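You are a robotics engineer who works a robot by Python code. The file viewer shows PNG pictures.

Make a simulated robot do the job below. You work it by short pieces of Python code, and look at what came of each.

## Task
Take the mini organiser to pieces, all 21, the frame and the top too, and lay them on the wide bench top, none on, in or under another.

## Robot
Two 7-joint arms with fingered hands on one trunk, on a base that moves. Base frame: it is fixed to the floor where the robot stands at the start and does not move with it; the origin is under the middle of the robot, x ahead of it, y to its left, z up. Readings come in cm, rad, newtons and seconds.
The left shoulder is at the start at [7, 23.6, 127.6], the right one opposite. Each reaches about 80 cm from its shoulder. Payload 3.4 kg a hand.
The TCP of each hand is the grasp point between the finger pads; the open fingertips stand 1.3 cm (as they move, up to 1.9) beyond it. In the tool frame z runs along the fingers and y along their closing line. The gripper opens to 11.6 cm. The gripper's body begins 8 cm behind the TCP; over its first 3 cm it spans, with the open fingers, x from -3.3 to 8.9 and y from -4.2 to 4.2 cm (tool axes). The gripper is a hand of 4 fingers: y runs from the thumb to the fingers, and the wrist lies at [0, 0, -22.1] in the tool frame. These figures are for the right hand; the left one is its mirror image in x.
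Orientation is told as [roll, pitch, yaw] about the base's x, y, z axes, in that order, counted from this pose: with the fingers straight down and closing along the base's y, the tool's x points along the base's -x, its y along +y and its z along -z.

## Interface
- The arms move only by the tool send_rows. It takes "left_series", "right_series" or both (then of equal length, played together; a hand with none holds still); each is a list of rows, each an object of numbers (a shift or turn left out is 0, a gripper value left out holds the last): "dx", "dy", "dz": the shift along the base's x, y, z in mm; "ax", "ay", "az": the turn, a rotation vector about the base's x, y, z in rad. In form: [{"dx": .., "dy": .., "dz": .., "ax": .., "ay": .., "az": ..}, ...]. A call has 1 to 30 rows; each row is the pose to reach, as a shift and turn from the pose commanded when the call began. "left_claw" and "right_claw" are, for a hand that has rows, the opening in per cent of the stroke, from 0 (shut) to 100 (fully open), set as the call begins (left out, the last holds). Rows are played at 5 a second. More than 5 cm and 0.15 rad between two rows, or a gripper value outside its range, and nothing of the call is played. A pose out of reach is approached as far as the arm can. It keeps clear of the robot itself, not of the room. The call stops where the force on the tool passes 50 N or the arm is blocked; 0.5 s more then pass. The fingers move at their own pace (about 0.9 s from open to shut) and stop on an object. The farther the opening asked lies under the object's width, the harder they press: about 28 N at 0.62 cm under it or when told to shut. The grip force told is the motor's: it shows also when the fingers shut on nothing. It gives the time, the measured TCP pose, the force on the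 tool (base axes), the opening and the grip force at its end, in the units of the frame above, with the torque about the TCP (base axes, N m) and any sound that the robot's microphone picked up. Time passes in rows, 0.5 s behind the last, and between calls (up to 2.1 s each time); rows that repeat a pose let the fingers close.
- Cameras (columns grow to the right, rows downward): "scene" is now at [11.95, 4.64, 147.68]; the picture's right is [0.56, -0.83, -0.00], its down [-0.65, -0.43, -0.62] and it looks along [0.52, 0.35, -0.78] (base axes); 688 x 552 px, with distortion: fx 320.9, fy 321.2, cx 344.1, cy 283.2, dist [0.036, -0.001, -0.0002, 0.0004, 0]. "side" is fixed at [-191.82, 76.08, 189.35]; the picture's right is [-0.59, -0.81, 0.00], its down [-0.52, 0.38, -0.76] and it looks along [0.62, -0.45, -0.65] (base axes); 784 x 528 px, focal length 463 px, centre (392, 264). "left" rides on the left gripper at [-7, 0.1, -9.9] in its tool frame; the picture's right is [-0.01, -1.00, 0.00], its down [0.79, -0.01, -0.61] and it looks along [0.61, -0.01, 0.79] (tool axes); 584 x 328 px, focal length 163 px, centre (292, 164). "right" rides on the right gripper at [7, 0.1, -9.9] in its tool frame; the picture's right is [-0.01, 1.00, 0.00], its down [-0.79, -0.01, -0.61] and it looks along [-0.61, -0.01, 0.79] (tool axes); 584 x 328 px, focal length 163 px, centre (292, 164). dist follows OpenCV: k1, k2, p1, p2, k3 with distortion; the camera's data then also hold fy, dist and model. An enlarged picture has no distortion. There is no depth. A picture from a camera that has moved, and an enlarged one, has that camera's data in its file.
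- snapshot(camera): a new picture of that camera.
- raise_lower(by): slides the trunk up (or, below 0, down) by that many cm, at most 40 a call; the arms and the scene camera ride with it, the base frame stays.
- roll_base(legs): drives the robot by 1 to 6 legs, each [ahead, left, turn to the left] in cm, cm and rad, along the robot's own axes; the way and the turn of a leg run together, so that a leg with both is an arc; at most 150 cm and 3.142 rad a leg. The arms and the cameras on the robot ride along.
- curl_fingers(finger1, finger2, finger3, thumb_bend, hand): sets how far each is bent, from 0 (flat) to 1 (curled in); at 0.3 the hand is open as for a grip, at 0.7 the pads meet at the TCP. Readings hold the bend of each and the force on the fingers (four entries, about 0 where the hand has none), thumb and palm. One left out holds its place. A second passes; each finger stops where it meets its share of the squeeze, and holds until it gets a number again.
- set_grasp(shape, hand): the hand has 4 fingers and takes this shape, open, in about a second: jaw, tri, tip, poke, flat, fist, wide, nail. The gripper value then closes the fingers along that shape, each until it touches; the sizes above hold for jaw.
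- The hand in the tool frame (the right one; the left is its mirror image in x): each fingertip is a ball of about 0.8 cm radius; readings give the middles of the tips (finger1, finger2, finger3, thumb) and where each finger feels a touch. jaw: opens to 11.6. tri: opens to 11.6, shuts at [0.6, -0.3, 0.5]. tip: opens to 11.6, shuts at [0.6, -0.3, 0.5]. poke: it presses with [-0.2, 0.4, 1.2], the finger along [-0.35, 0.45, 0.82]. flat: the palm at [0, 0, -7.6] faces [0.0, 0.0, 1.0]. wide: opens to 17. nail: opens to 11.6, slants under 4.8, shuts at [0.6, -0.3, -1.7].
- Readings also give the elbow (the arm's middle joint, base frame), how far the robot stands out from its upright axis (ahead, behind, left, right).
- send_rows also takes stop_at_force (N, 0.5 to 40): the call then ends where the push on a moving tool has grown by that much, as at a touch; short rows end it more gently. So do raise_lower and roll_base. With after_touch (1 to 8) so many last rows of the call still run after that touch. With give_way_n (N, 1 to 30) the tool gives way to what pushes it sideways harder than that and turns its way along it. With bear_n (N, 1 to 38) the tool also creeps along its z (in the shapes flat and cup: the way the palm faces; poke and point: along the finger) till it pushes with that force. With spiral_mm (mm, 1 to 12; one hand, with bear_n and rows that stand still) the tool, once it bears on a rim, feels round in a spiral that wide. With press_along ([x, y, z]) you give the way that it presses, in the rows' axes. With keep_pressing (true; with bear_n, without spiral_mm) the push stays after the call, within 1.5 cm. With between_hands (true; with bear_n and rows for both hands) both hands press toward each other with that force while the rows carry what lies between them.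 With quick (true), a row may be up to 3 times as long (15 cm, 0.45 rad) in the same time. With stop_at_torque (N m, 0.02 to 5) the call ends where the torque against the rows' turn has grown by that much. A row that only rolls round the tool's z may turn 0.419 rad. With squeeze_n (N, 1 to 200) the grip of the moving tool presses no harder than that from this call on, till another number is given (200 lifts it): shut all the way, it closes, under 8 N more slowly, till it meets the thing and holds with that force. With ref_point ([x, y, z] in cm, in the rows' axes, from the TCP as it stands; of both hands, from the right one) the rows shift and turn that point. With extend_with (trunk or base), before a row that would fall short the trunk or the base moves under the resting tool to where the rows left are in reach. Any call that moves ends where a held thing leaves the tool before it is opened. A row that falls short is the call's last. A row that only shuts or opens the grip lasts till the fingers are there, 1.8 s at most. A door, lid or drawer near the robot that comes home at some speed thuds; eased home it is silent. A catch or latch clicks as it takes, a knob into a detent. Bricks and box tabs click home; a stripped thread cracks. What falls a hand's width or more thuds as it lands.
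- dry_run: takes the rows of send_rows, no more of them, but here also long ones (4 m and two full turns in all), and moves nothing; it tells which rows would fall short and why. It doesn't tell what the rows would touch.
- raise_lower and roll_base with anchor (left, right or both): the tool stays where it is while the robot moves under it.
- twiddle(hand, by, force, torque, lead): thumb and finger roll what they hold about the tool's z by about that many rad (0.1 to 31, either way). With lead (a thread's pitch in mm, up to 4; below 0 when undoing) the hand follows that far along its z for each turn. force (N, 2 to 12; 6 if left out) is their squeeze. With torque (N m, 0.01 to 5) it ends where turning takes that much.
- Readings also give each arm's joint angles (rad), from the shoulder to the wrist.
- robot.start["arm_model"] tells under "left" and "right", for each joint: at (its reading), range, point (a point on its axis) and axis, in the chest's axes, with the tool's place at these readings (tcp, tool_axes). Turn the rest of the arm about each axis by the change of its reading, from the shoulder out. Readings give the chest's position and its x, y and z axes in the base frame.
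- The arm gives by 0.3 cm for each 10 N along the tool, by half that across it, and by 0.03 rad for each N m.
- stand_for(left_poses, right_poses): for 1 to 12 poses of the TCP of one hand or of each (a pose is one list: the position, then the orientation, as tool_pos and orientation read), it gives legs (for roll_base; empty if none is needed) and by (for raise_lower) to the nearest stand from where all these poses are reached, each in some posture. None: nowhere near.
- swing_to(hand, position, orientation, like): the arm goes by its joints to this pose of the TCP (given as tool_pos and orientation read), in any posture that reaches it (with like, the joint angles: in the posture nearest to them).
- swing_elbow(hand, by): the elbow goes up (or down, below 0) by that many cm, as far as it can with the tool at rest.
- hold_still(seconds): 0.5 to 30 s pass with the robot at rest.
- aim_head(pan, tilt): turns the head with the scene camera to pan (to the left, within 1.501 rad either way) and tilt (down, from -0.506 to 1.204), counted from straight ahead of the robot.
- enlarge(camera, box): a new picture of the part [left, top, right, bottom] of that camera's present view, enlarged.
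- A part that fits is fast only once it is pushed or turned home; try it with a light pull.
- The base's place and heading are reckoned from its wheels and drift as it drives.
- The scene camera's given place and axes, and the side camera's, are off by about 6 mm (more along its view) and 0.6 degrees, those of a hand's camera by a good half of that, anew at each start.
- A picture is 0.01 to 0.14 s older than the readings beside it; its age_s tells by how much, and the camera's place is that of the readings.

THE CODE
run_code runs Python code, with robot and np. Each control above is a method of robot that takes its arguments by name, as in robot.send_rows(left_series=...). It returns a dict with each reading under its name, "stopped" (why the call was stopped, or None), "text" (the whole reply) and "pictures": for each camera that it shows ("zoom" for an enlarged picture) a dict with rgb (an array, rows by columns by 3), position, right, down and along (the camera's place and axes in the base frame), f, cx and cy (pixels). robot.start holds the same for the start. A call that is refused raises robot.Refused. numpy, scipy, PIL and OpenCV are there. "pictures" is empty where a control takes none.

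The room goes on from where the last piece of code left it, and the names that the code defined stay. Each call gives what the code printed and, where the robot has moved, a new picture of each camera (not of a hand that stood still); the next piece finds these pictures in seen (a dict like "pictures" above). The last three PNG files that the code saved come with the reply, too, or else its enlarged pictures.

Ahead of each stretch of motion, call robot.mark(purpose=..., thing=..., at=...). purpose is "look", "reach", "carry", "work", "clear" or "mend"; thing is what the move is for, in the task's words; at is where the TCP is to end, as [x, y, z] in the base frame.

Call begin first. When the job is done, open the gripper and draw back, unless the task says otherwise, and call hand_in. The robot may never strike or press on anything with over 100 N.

Request:
begin()

```text
The code runs in /workdir/runs/start0.
time: 0.0
left_tool_pos: [33.52, 34.94, 118.73]
left_orientation: [-0.001, 0.0, -0.001]
left_force: [0.1, 1.0, 0.5]
left_torque: [-0.01, 0.02, 0.03]
left_gripper_width: 11.59
left_grasp_force: 0.1
left_shape: jaw
left_bend: [0.3, 0.3, 0.3, 0.3]
left_finger forces: [0.1, 0.1, 0.0, 0.0, 0.1, 0.1]
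left_fingertips: [[-1.94, 6.6, 0.53], [1.93, 6.58, 0.51], [1.95, -6.67, 0.51], [-1.84, -6.56, 0.54]]
left_joint angles: [0.834, 1.501, -0.333, 2.197, -1.3, 2.0, -0.846]
left_elbow: [10.89, 51.08, 127.81]
right_tool_pos: [41.14, 1.6, 117.01]
right_orientation: [-0.003, 0.001, 0.001]
right_force: [0.0, -0.5, 0.3]
right_torque: [-0.02, -0.04, 0.0]
right_gripper_width: 11.61
right_grasp_force: 0.0
right_shape: jaw
right_bend: [0.3, 0.3, 0.3, 0.3]
right_finger forces: [0.0, 0.0, 0.1, 0.0, 0.1, 0.0]
right_fingertips: [[1.95, 6.59, 0.49], [-1.92, 6.56, 0.53], [-1.94, -6.59, 0.47], [1.87, -6.59, 0.51]]
right_joint angles: [1.485, 0.164, -1.119, 1.637, 1.508, -2.011, -0.131]
right_elbow: [34.48, -25.56, 126.5]
trunk travel left (down, up): [-78.2, 15.8]
robot x, y, heading: [-0.02, -0.16, 0.0]
stands out: [45.1, 26.3, 57.7, 31.8]
chest position: [0.22, 0.23, 127.62]
chest axes: [[1.0, 0.0, -0.0023], [0.0, 1.0, -0.0014], [0.0023, 0.0014, 1.0]]
head pan, tilt: [0.59, 0.894]
at 0 s; pictures: scene, right, left, side
```

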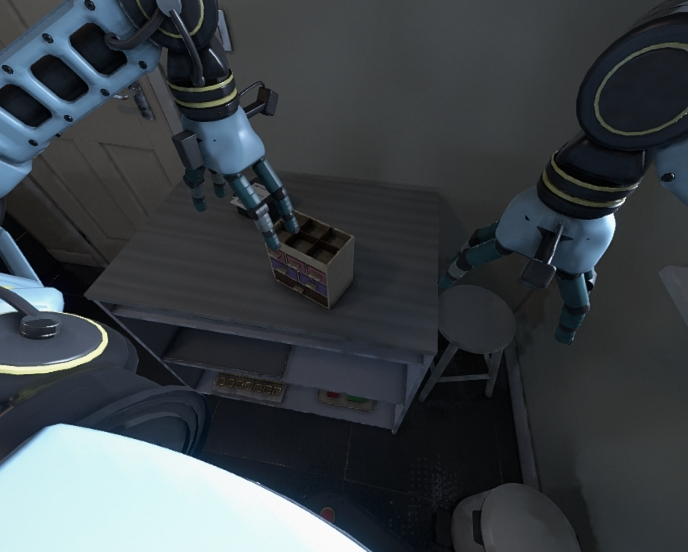

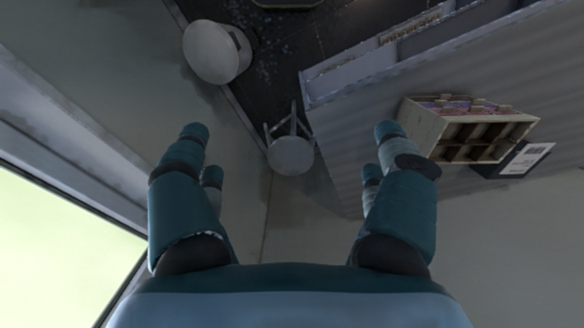

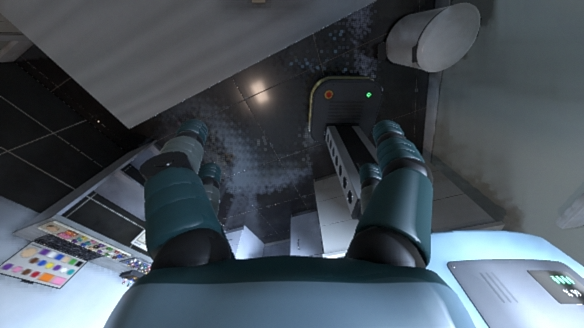

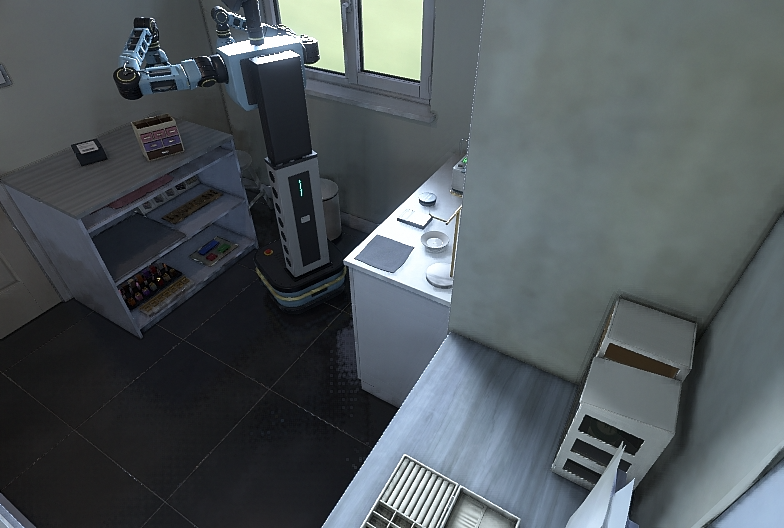

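```python
import json
print(robot.start.keys())
for k,v in robot.start['pictures'].items():
    print(k,{a:(b if a!='rgb' else b.shape) for a,b in v.items()})
print(robot.start['arm_model'])
r1=robot.enlarge(camera='scene',box=[220,170,380,320])
r2=robot.enlarge(camera='side',box=[60,95,200,185])
r3=robot.enlarge(camera='right',box=[390,80,570,190])
print(r1['text'])
```

```text
dict_keys(['stopped', 'text', 'time', 'left_tool_pos', 'left_orientation', 'left_force', 'left_torque', 'left_gripper_width', 'left_grasp_force', 'left_shape', 'left_bend', 'left_finger forces', 'left_fingertips', 'left_joint angles', 'left_elbow', 'right_tool_pos', 'right_orientation', 'right_force', 'right_torque', 'right_gripper_width', 'right_grasp_force', 'right_shape', 'right_bend', 'right_finger forces', 'right_fingertips', 'right_joint angles', 'right_elbow', 'trunk travel left (down, up)', 'robot x, y, heading', 'stands out', 'chest position', 'chest axes', 'head pan, tilt', 'pictures', 'arm_model'])
scene {'position': array([ 11.95,   4.64, 147.68]), 'right': array([ 5.568e-01, -8.307e-01, -1.000e-04]), 'down': array([-0.6491, -0.435 , -0.624 ]), 'along': array([ 0.5183,  0.3475, -0.7814]), 'f': 320.9, 'cx': 344.1, 'cy': 283.2, 'fy': 321.2, 'dist': array([ 0.036 , -0.001 , -0.0002,  0.0004,  0.    ]), 'model': 'radial', 'age_s': 0.045, 'rgb': (552, 688, 3)}
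right {'position': array([ 34.08,   1.55, 126.93]), 'right': array([ 9.7e-03,  1.0e+00, -3.0e-04]), 'down': array([ 0.7958, -0.0076,  0.6056]), 'along': array([ 0.6056, -0.0061, -0.7958]), 'f': 163.2, 'cx': 292.0, 'cy': 164.0, 'age_s': 0.041, 'rgb': (328, 584, 3)}
left {'position': array([ 40.53,  34.98, 128.62]), 'right': array([ 0.0062, -1.    ,  0.0017]), 'down': array([-0.7939, -0.0039,  0.6082]), 'along': array([-0.6081, -0.0051, -0.7938]), 'f': 163.2, 'cx': 292.0, 'cy': 164.0, 'age_s': 0.047, 'rgb': (328, 584, 3)}
side {'position': array([-191.82,   76.08,  189.35]), 'right': array([-0.5881, -0.8088,  0.    ]), 'down': array([-0.524 ,  0.381 , -0.7617]), 'along': array([ 0.6161, -0.4479, -0.6479]), 'f': 463.4, 'cx': 392.0, 'cy': 264.0, 'age_s': 0.077, 'rgb': (528, 784, 3)}
{'left': {'at': [0.83427, 1.50116, -0.33301, 2.19789, -1.30044, 2.00015, -0.84683], 'range': [[-1.15192, 2.96706], [-0.40143, 2.56563], [-2.56563, 2.56563], [0.03491, 2.51327], [-2.86234, 2.86234], [-2.00713, 2.00713], [-3.00197, 3.00197]], 'point': [[6.7, 16.73, 0.05], [6.7, 23.42, 0.06], [7.13, 31.61, -0.31], [10.63, 50.64, 0.21], [18.81, 47.05, 4.97], [32.81, 34.58, 13.59], [32.83, 34.59, 8.09]], 'axis': [[0.0, -1.0, -0.0014], [0.67, -0.0011, 0.7424], [-0.0517, -0.9976, 0.0452], [0.4809, -0.0646, -0.8744], [-0.6784, 0.6044, -0.4177], [0.6637, 0.748, 0.0043], [-0.004, -0.0022, 1.0]], 'slides': [False, False, False, False, False, False, False], 'tcp': [32.9, 34.62, -8.55], 'tool_axes': [[-1.0, 0.0017, -0.004], [0.0017, 1.0, 0.0022], [0.004, 0.0022, -1.0]]}, 'right': {'at': [1.48493, 0.16406, -1.11911, 1.63764, 1.50762, -2.01149, -0.13055], 'range': [[-1.15192, 2.96706], [-0.40143, 2.56563], [-2.56563, 2.56563], [0.03491, 2.51327], [-2.86234, 2.86234], [-2.00713, 2.00713], [-3.00197, 3.00197]], 'point':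 [[6.7, -17.1, 0.0], [6.7, -23.79, -0.01], [14.77, -25.13, -0.69], [34.12, -25.72, -1.05], [38.1, -17.31, 2.96], [40.51, 1.18, 11.8], [40.53, 1.19, 6.3]], 'axis': [[0.0, -1.0, -0.0014], [-0.0834, 0.0014, -0.9965], [0.9831, -0.1632, -0.0826], [0.004, -0.4319, 0.9019], [0.1169, 0.8959, 0.4286], [0.9914, -0.1308, 0.003], [0.0033, 0.0018, -1.0]], 'slides': [False, False, False, False, False, False, False], 'tcp': [40.58, 1.22, -10.34], 'tool_axes': [[-1.0, 0.0006, -0.0033], [0.0006, 1.0, 0.0018], [0.0033, 0.0018, -1.0]]}}
3.67 times; it has an f, cx and cy of its own
at 0 s; pictures: 002_zoom.png, 003_zoom.png, 004_zoom.png
```

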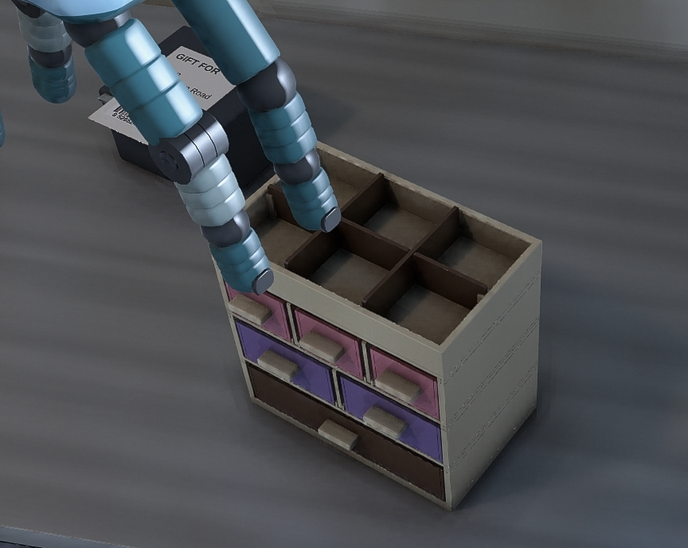

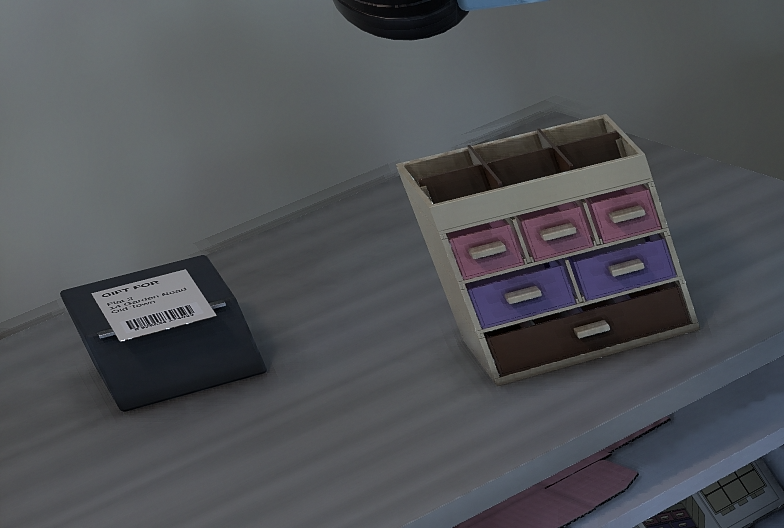

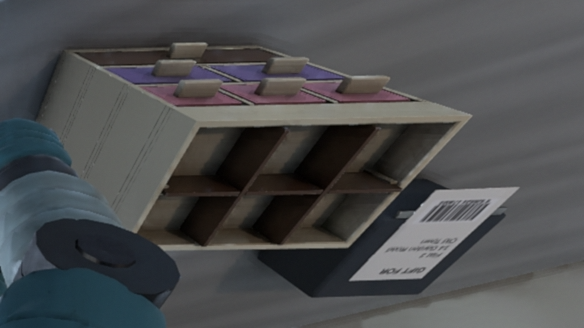

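```python
from PIL import Image
def up(p,name,gain=1.0,gamma=0.7,s=1.0):
    a=p['rgb'].astype(float)/255
    a=np.clip(a*gain,0,1)**gamma
    im=Image.fromarray((a*255).astype(np.uint8))
    if s!=1: im=im.resize((int(im.width*s),int(im.height*s)),Image.LANCZOS)
    im.save(name)
z1=robot.enlarge(camera='scene',box=[262,205,362,315])['pictures']['zoom']
z2=robot.enlarge(camera='side',box=[122,108,196,168])['pictures']['zoom']
z3=robot.enlarge(camera='right',box=[395,85,545,170])['pictures']['zoom']
up(z1,'a.png',1.6,0.75,1.6);up(z2,'b.png',1.6,0.75,1.5);up(z3,'c.png',1.6,0.75,2)
for z in (z1,z2,z3): print({a:(b if a!='rgb' else b.shape) for a,b in z.items()})
```

```text
{'position': array([ 11.95,   4.64, 147.68]), 'right': array([ 5.568e-01, -8.307e-01, -1.000e-04]), 'down': array([-0.6491, -0.435 , -0.624 ]), 'along': array([ 0.5183,  0.3475, -0.7814]), 'f': 1602.6, 'cx': 503.8, 'cy': 389.3, 'age_s': 0.045, 'rgb': (548, 688, 3)}
{'position': array([-191.82,   76.08,  189.35]), 'right': array([-0.5881, -0.8088,  0.    ]), 'down': array([-0.524 ,  0.381 , -0.7617]), 'along': array([ 0.6161, -0.4479, -0.6479]), 'f': 4078.2, 'cx': 2442.4, 'cy': 1372.8, 'age_s': 0.077, 'rgb': (528, 784, 3)}
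{'position': array([ 34.08,   1.55, 126.93]), 'right': array([ 9.7e-03,  1.0e+00, -3.0e-04]), 'down': array([ 0.7958, -0.0076,  0.6056]), 'along': array([ 0.6056, -0.0061, -0.7958]), 'f': 629.8, 'cx': -394.9, 'cy': 304.8, 'age_s': 0.041, 'rgb': (328, 584, 3)}
at 0 s; pictures: a.png, b.png, c.png
```

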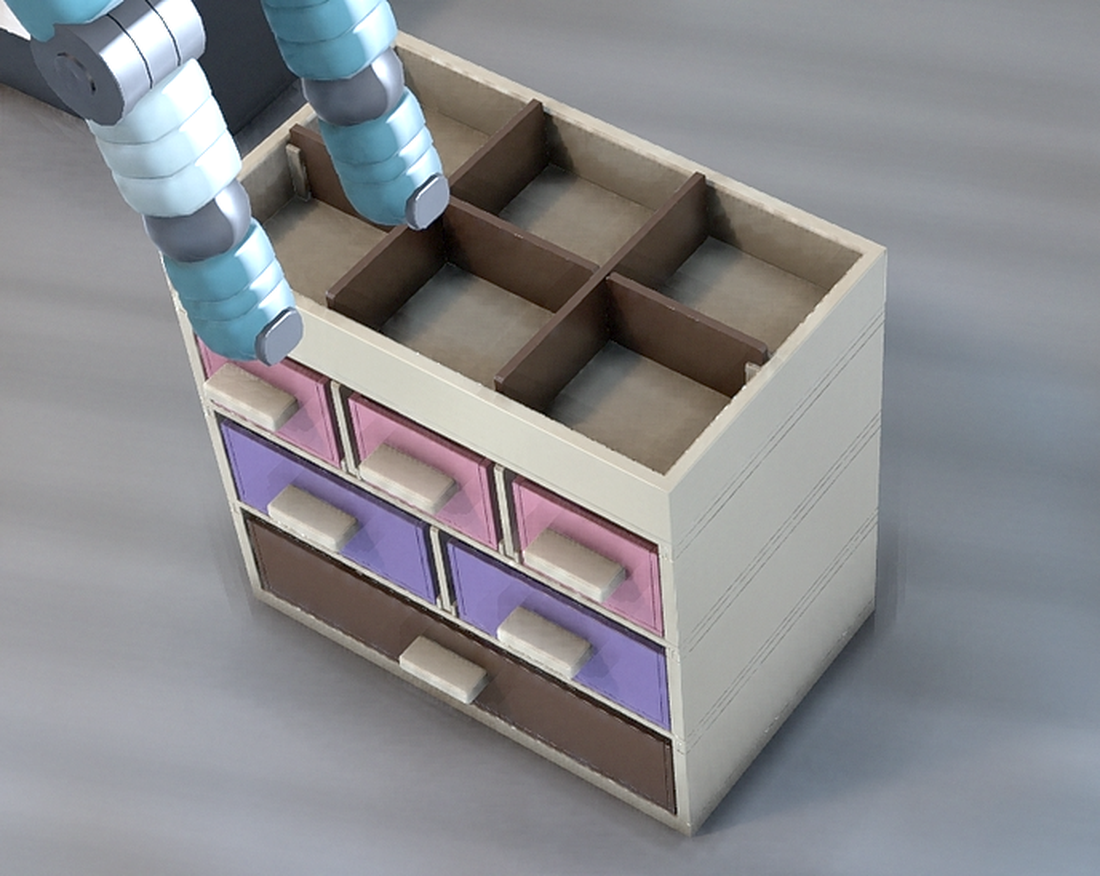

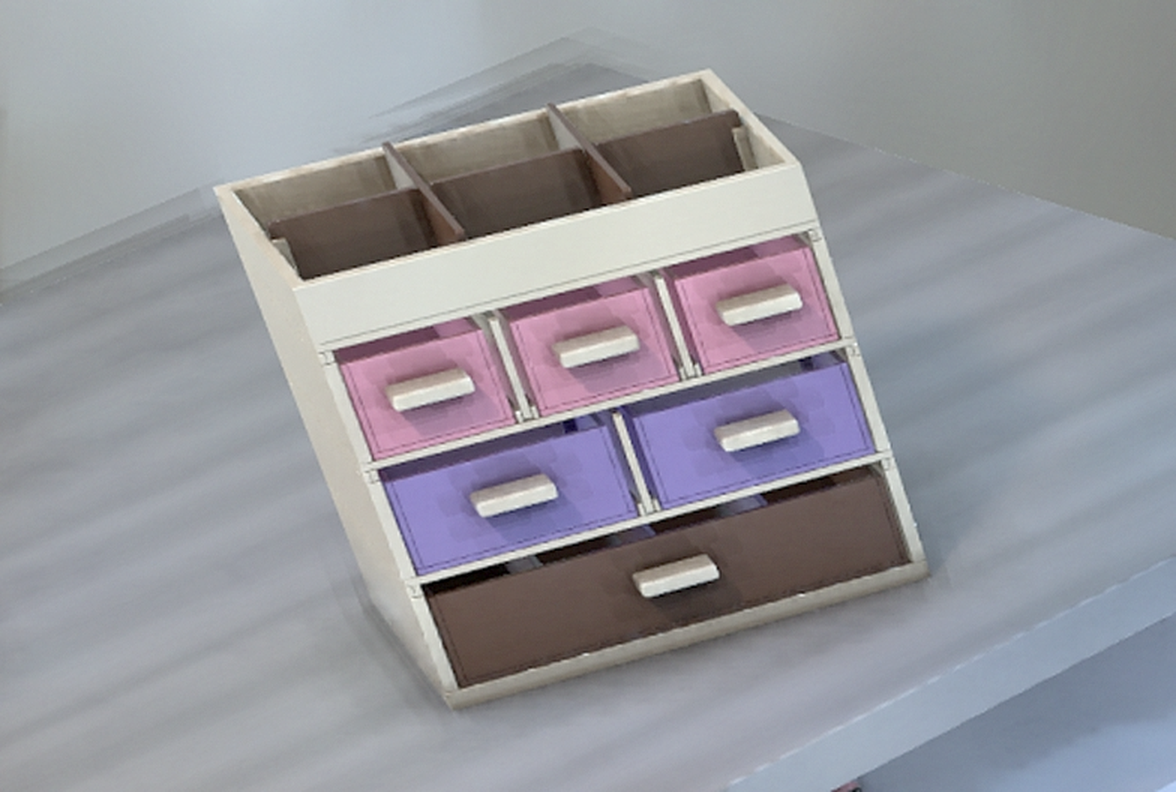

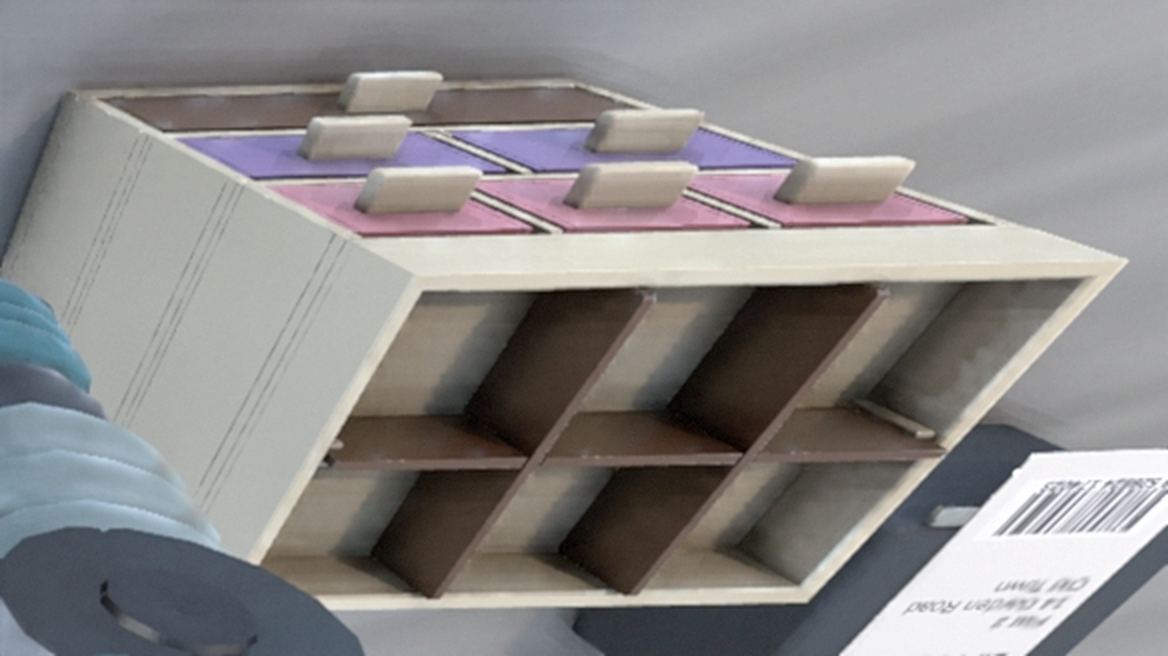

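```python
import cv2
np.set_printoptions(precision=2,suppress=True,linewidth=160)
def ray(p,u,v):
    f=p['f'];fy=p.get('fy',f)
    if 'dist' in p and p['dist'] is not None:
        K=np.array([[f,0,p['cx']],[0,fy,p['cy']],[0,0,1]])
        x,y=cv2.undistortPoints(np.array([[[u,v]]],float),K,np.array(p['dist'],float))[0,0]
    else: x,y=(u-p['cx'])/f,(v-p['cy'])/fy
    d=np.array(p['right'])*x+np.array(p['down'])*y+np.array(p['along'])
    return np.array(p['position'],float),d/np.linalg.norm(d)
def proj(p,X):
    X=np.atleast_2d(np.array(X,float))-p['position']
    x=X@p['right']/(X@p['along']);y=X@p['down']/(X@p['along'])
    if 'dist' in p and p['dist'] is not None:
        k1,k2,p1,p2,k3=p['dist'];r2=x*x+y*y;k=1+k1*r2+k2*r2*r2
        x,y=x*k+2*p1*x*y+p2*(r2+2*x*x),y*k+p1*(r2+2*y*y)+2*p2*x*y
    return np.c_[x*p['f']+p['cx'],y*p.get('fy',p['f'])+p['cy']]
def tri(*rs):
    A=np.zeros((3,3));b=np.zeros(3)
    for o,d in rs:
        M=np.eye(3)-np.outer(d,d);A+=M;b+=M@o
    X=np.linalg.solve(A,b)
    return X,[round(float(np.linalg.norm(np.cross(X-o,d))),2) for o,d in rs]
def onz(p,u,v,z):
    o,d=ray(p,u,v);return o+d*(z-o[2])/d[2]
A=lambda u,v:ray(z1,u/1.6,v/1.6);B=lambda u,v:ray(z2,u/1.5,v/1.5);C=lambda u,v:ray(z3,u/2,v/2)
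print('TFR',tri(A(668,490),B(802,164),C(414,275)),tri(A(668,490),C(414,275)))
print('BFR',tri(A(692,835),B(930,575),C(72,92)),tri(A(692,835),C(72,92)))
print('BFL',tri(A(255,597),B(452,710),C(575,80)),tri(A(255,597),C(575,80)))
print('TFL',tri(B(297,289),C(1129,259)))
print('TBL',tri(B(215,187),C(808,602)))
print('TBR',tri(A(886,248),B(709,69)))
S0=robot.start['pictures']
up(S0['scene'],'a.png',1.6,0.7,1.8);up(S0['side'],'b.png',1.3,0.7,1.6)
```

```text
TFR (array([47.81, 33.29, 95.55]), [0.4, 0.16, 0.53]) (array([47.65, 33.06, 95.73]), [0.46, 0.46])
BFR (array([47.71, 33.25, 78.99]), [0.45, 0.24, 0.6]) (array([47.17, 32.46, 80.22]), [0.47, 0.47])
BFL (array([47.37, 51.34, 78.99]), [0.46, 0.07, 0.51]) (array([47.18, 50.92, 79.43]), [0.47, 0.47])
TFL (array([47.17, 51.24, 95.57]), [0.18, 0.18])
TBL (array([58.37, 51.49, 95.5 ]), [0.19, 0.19])
TBR (array([59.48, 33.63, 95.54]), [0.12, 0.12])
at 0 s; pictures: a.png, b.png
```

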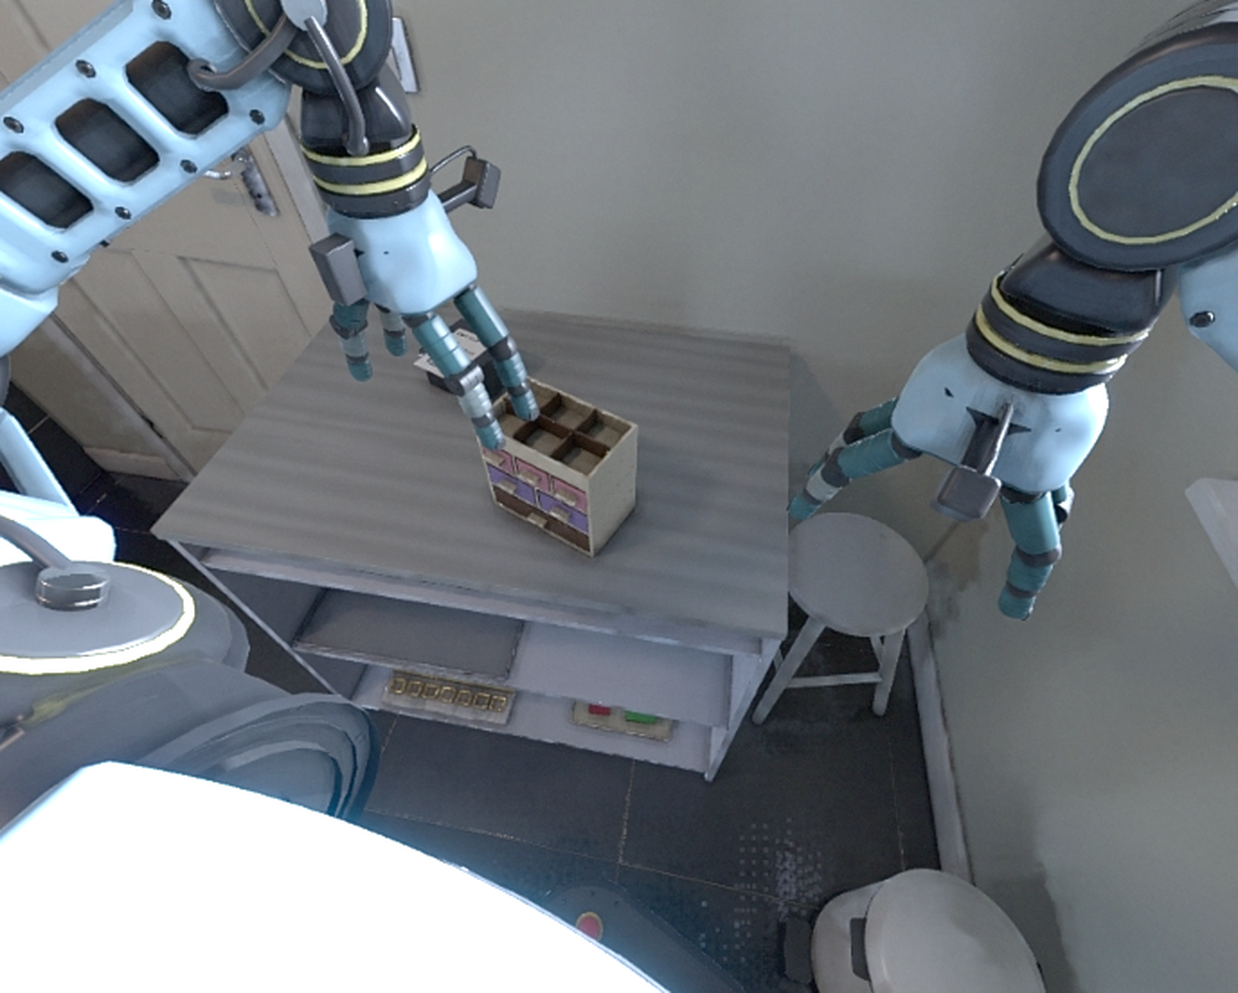

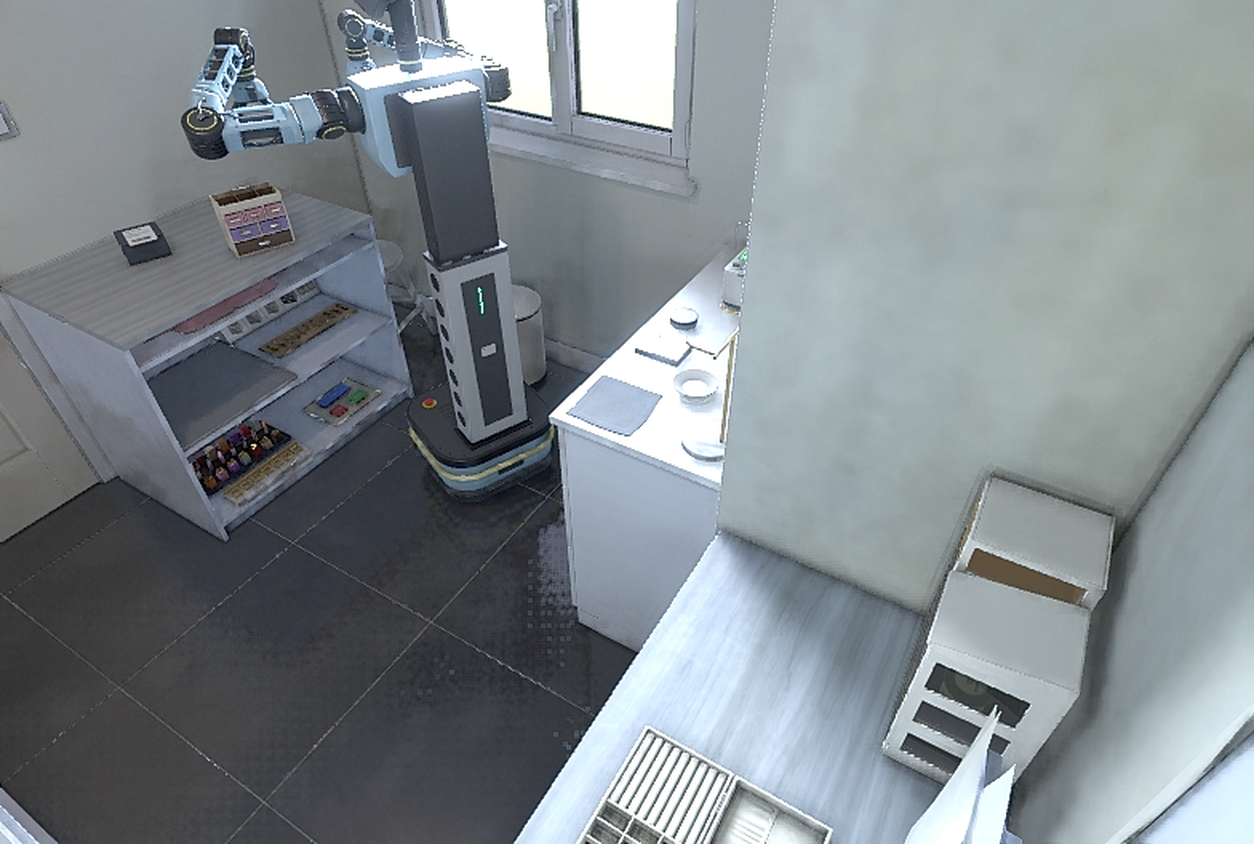

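```python
sc=S0['scene'];sd=S0['side']
for n,(u,v) in dict(FL=(153,531),FR=(786,636),BR=(790,342),BLish=(345,312)).items(): print(n,onz(sc,u/1.8,v/1.8,79))
for n,(u,v) in dict(FL=(128,350),FR=(373,216),BL=(0,287)).items(): print(n,onz(sd,u/1.6,v/1.6,79))
print(tri(ray(sc,153/1.8,531/1.8),ray(sd,128/1.6,350/1.6)),tri(ray(sc,786/1.8,636/1.8),ray(sd,373/1.6,216/1.6)))
zb=robot.enlarge(camera='side',box=[60,95,200,185])['pictures']['zoom']
for (u,v) in [(121,410),(266,372)]: print('box bottom',onz(zb,u,v,79))
for (u,v) in [(60,291),(207,255),(88,347),(240,308)]: print('box top',onz(zb,u,v,85))
z4=robot.enlarge(camera='side',box=[128,120,160,145])['pictures']['zoom']
z5=robot.enlarge(camera='side',box=[160,113,192,140])['pictures']['zoom']
z6=robot.enlarge(camera='scene',box=[305,245,345,285])['pictures']['zoom']
up(z4,'a.png',1.6,0.75,1.5);up(z5,'b.png',1.6,0.75,1.5);up(z6,'c.png',1.6,0.75,1.5)
```

```text
FL [16.62 89.11 79.  ]
FR [52.17  5.73 79.  ]
BR [111.14  30.8   79.  ]
BLish [ 69.29 111.16  79.  ]
FL [12.75 87.52 79.  ]
FR [52.14  6.03 79.  ]
BL [ 70.45 112.24  79.  ]
(array([16.19, 88.35, 78.22]), [1.16, 1.16]) (array([52.31,  5.85, 78.87]), [0.13, 0.13])
box bottom [62.16 79.09 79.  ]
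box bottom [62.27 67.39 79.  ]
box top [75.64 79.51 85.  ]
box top [75.89 67.51 85.  ]
box top [62.33 79.27 85.  ]
box top [62.62 67.23 85.  ]
at 0 s; pictures: a.png, b.png, c.png
```

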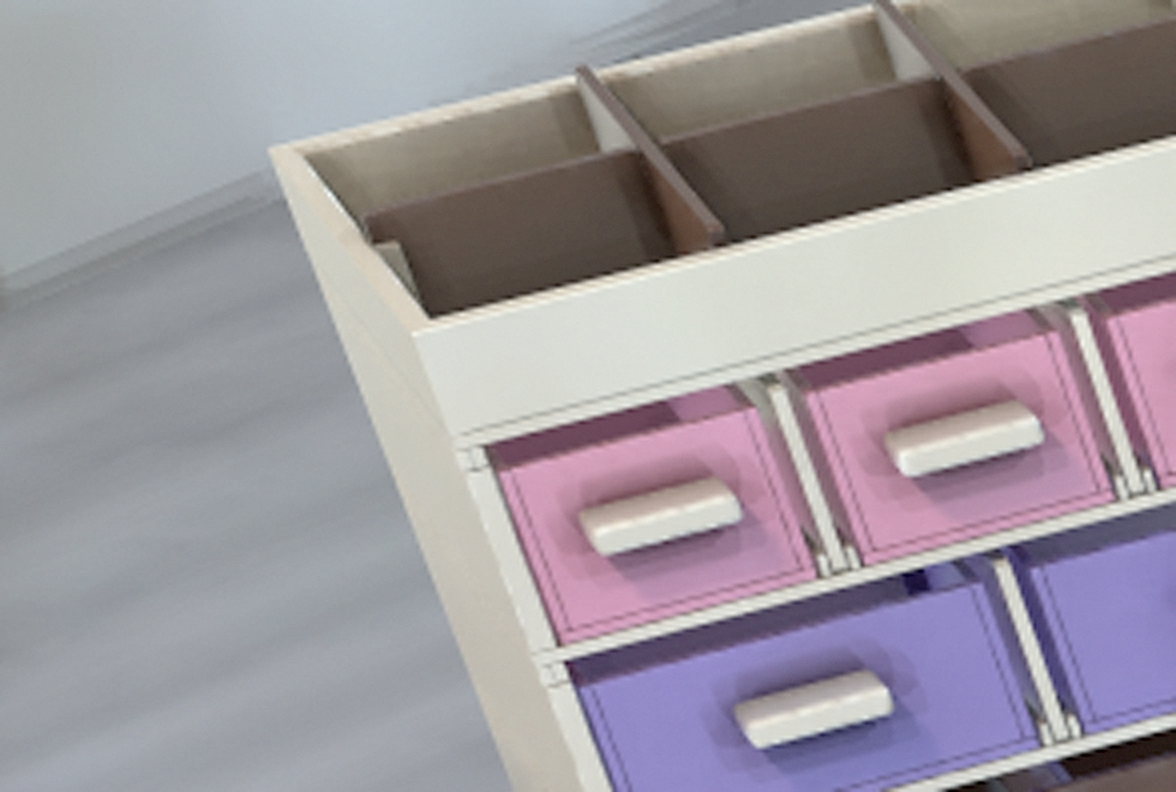

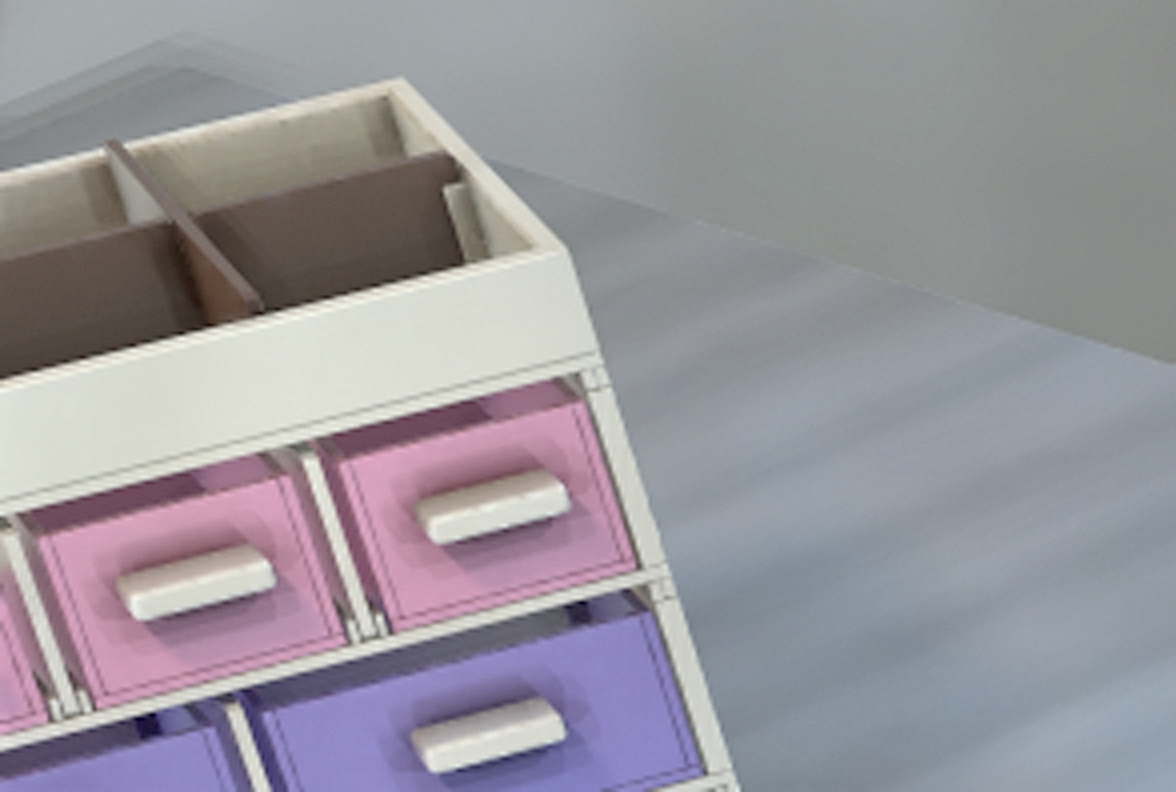

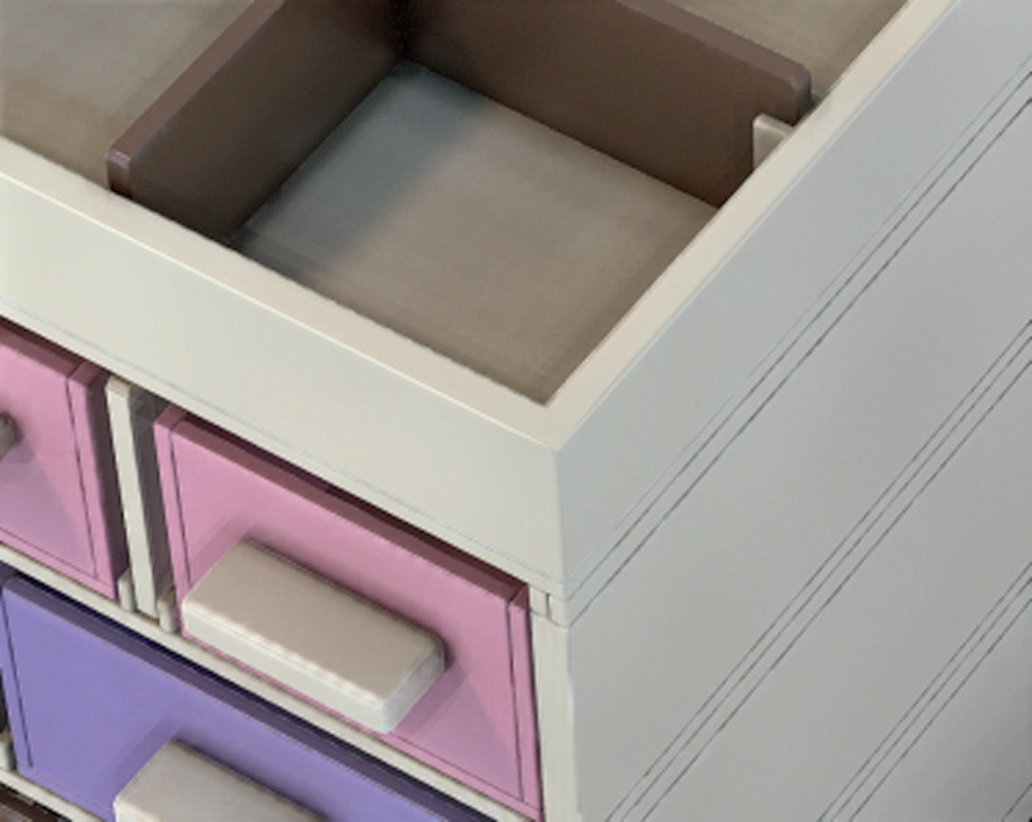

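```python
zl=robot.enlarge(camera='left',box=[270,40,430,150])['pictures']['zoom']
zs=robot.enlarge(camera='side',box=[220,210,370,320])['pictures']['zoom']
zr=robot.enlarge(camera='left',box=[0,130,330,328])['pictures']['zoom']
up(zl,'a.png',1.8,0.6,1.5);up(zs,'b.png',1.8,0.6,1.2);up(zr,'c.png',1.0,0.8,1.5)
print('cabinet corner',onz(sd,345,262,85),onz(sd,362,388,0))
print('bench feet',onz(sd,226/1.6,540/1.6,0),onz(sd,412/1.6,398/1.6,0),onz(sc,708/1.8,780/1.8,0))
```

```text
cabinet corner [-82.06  16.59  85.  ] [-77.56  10.81   0.  ]
bench feet [17.85 88.44  0.  ] [52.62  7.47  0.  ] [53.62  7.34  0.  ]
at 0 s; pictures: a.png, b.png, c.png
```

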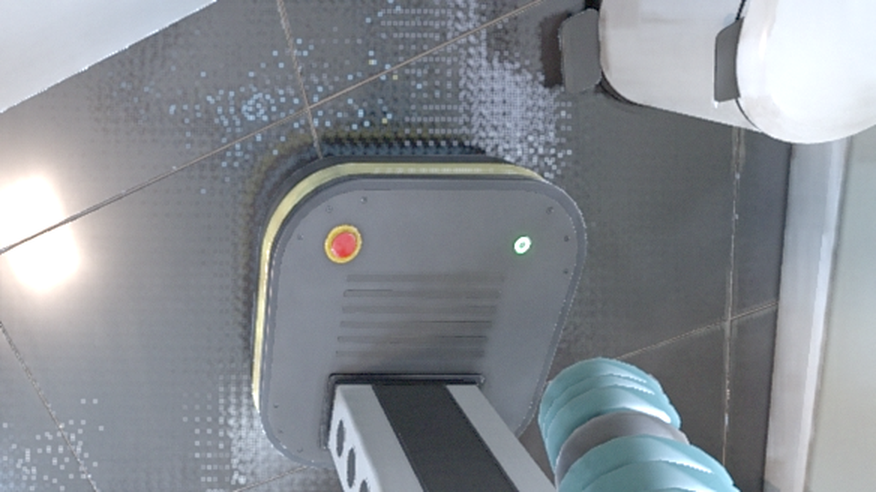

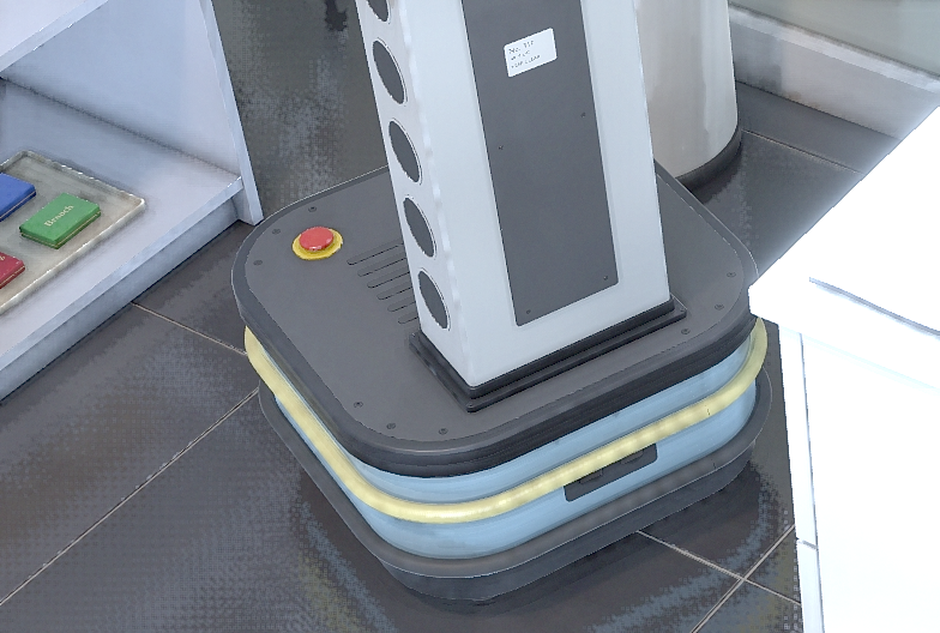

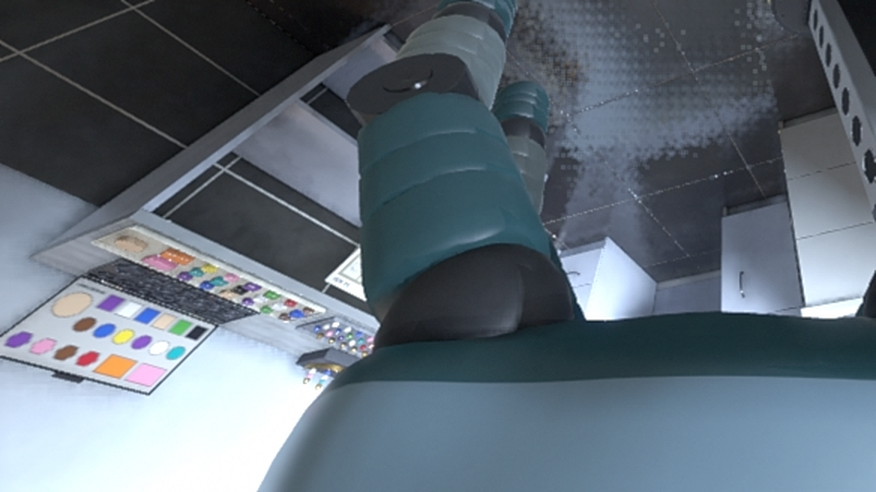

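```python
print('button',tri(ray(zl,343/1.5,243/1.5),ray(zs,317/1.2,240/1.2)))
for z in (20,24): print(z,onz(zl,420/1.5,180/1.5,z),onz(zl,270/1.5,330/1.5,z),onz(zl,575/1.5,300/1.5,z))
print('bumper',onz(zl,420/1.5,160/1.5,14),onz(zl,420/1.5,156/1.5,5))
from scipy.spatial.transform import Rotation as Rot
AM=robot.start['arm_model']
R0=np.diag([-1.,1,-1])
def ori2R(o): return Rot.from_euler('xyz',o).as_matrix()@R0
def R2ori(R): return Rot.from_matrix(R@R0).as_euler('xyz')
def fk(h,q,full=False):
    m=AM[h];R=np.eye(3);t=np.zeros(3);pts=[];axs=[]
    for i in range(7):
        a=np.array(m['axis'][i]);a=a/np.linalg.norm(a);p=np.array(m['point'][i])
        pts.append(R@p+t);axs.append(R@a)
        Ri=Rot.from_rotvec(a*(q[i]-m['at'][i])).as_matrix()
        t=R@(p-Ri@p)+t;R=R@Ri
    P=R@np.array(m['tcp'])+t;T=R@np.array(m['tool_axes']).T
    return (P,T,np.array(pts),np.array(axs)) if full else (P,T)
def ik(h,P,T,q0,it=60):
    q=np.array(q0,float);rg=np.array(AM[h]['range'])
    for _ in range(it):
        p,t,pts,axs=fk(h,q,True)
        e=np.r_[(P-p)/30,Rot.from_matrix(T@t.T).as_rotvec()]
        if np.linalg.norm(e)<1e-4:break
        J=np.r_[np.cross(axs,p-pts).T/30,axs.T]
        dq=J.T@np.linalg.solve(J@J.T+1e-3*np.eye(6),e)
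        q=np.clip(q+dq*min(1,0.3/np.abs(dq).max()),rg[:,0]+.02,rg[:,1]-.02)
    return q,np.linalg.norm(e)
FRc=np.array([52.2,5.8]);HB=np.arctan2(52.2-16.4,88.6-5.8)
nb=np.array([np.cos(HB),np.sin(HB)]);tb=np.array([-np.sin(HB),np.cos(HB)])
def uv2xy(u,v): return FRc+u*nb+v*tb
def xy2uv(p): d=np.array(p)[...,:2]-FRc;return np.stack([d@nb,d@tb],-1)
print(HB,uv2xy(-32,41))
for h in('left','right'):
    p,t,pts,axs=fk(h,AM[h]['at'],True);print(np.linalg.norm(pts[3]-pts[1]),np.linalg.norm(pts[5]-pts[3]))
    q=list(AM[h]['at'])
    for q4 in (0.035,0.3,0.6,0.9):
        q[3]=q4;pts=fk(h,q,True)[2];print(q4,np.linalg.norm(pts[5]-pts[1]))
```

```text
button (array([14.19, 12.58, 25.05]), [0.08, 0.08])
20 [21.    2.19 20.  ] [ 0.31 20.69 20.  ] [  5.09 -24.1   20.  ]
24 [21.72  3.39 24.  ] [ 1.79 21.21 24.  ] [  6.39 -21.93  24.  ]
bumper [22.45  0.9  14.  ] [21.56 -1.66  5.  ]
0.4080941043051393 [ 6.56 30.73]
27.502650781333788 30.47786737946079
0.035 57.78621544143339
0.3 57.9067931102495
0.6 56.822079142039556
0.9 54.46493050530022
27.507506248295208 30.488761864004907
0.035 57.80355915372141
0.3 57.92150359732092
0.6 56.83351259207768
0.9 54.472844831941366
at 0 s; pictures: none, as the robot has not moved
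```

```python
tgt=uv2xy(-29.5,41);th=HB
V=np.array([[np.sin(th),-(1-np.cos(th))],[1-np.cos(th),np.sin(th)]])/th
al=np.linalg.solve(V,tgt-np.array([-0.02,-0.16]));print(tgt,al)
e=tgt+41.1*nb+1.8*tb
robot.mark(purpose='reach',thing='mini organiser',at=[float(e[0]),float(e[1]),117.0])
r=robot.roll_base(legs=[[float(al[0]),float(al[1]),float(th)]])
print(r['stopped'])
r=robot.aim_head(pan=0.0,tilt=1.0)
print(r['text'])
```

```text
[ 8.85 31.73] [15.25 29.63]
None
time: 4.5
left_tool_pos: [24.39, 78.49, 118.6]
left_orientation: [-0.001, 0.0, 0.431]
left_force: [-0.2, -0.4, 0.2]
left_torque: [0.0, -0.03, -0.02]
left_gripper_width: 11.59
left_grasp_force: 0.0
left_shape: jaw
left_bend: [0.3, 0.3, 0.3, 0.3]
left_finger forces: [0.0, 0.0, 0.0, 0.0, 0.0, 0.0]
left_fingertips: [[-1.94, 6.6, 0.53], [1.93, 6.58, 0.51], [1.95, -6.67, 0.51], [-1.84, -6.56, 0.54]]
left_joint angles: [0.834, 1.503, -0.333, 2.197, -1.299, 2.0, -0.848]
left_elbow: [-2.76, 83.25, 127.68]
right_tool_pos: [45.64, 51.39, 116.9]
right_orientation: [-0.001, 0.002, 0.431]
right_force: [0.2, 0.5, -0.4]
right_torque: [-0.03, 0.01, 0.03]
right_gripper_width: 11.61
right_grasp_force: 0.1
right_shape: jaw
right_bend: [0.3, 0.3, 0.3, 0.3]
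right_finger forces: [0.0, 0.1, 0.0, 0.0, 0.1, 0.0]
right_fingertips: [[1.95, 6.59, 0.49], [-1.92, 6.56, 0.53], [-1.94, -6.59, 0.47], [1.87, -6.59, 0.51]]
right_joint angles: [1.485, 0.164, -1.119, 1.635, 1.508, -2.012, -0.131]
right_elbow: [50.85, 23.94, 126.55]
trunk travel left (down, up): [-78.2, 15.8]
robot x, y, heading: [8.76, 32.45, 0.435]
stands out: [45.2, 26.3, 57.7, 31.8]
chest position: [9.13, 32.95, 127.5]
chest axes: [[0.9078, 0.4194, -0.0023], [-0.4194, 0.9078, -0.0015], [0.0015, 0.0023, 1.0]]
head pan, tilt: [0.0, 1.002]
at 4 s; pictures: scene, right, left, side
```

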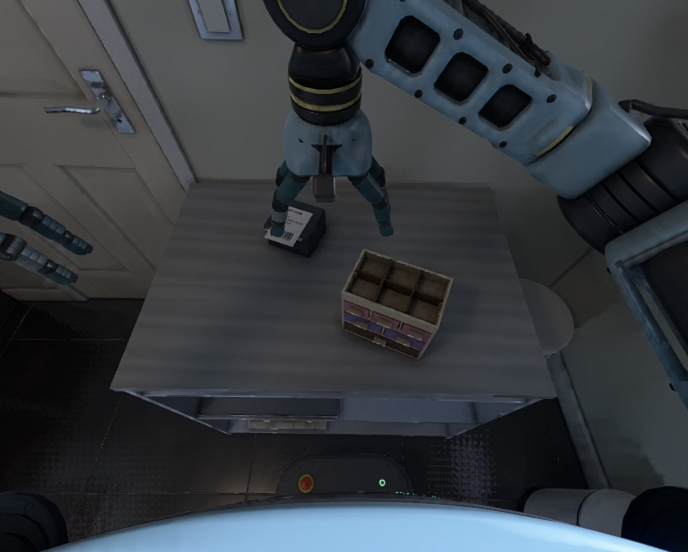

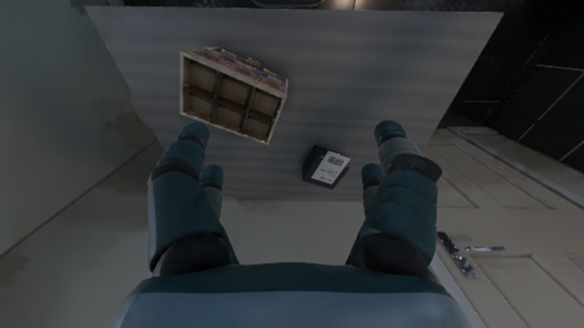

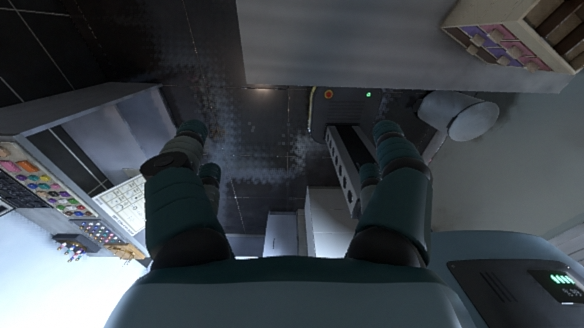

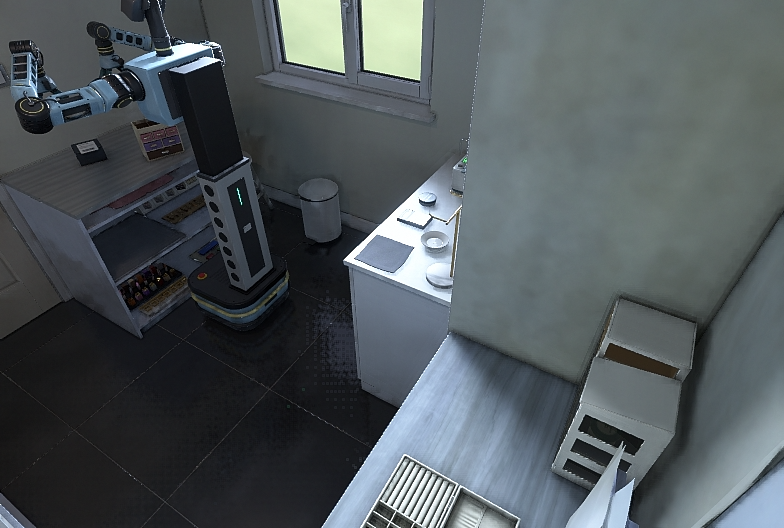

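```python
S1=dict(seen)
y1=robot.enlarge(camera='scene',box=[330,240,466,366])['pictures']['zoom']
y2=robot.enlarge(camera='right',box=[150,38,330,150])['pictures']['zoom']
y3=robot.enlarge(camera='left',box=[430,0,584,90])['pictures']['zoom']
up(y1,'a.png',2,0.7,1.8);up(y2,'b.png',2,0.7,2);up(y3,'c.png',2,0.7,2)
```

```text
at 4 s; pictures: a.png, b.png, c.png
```

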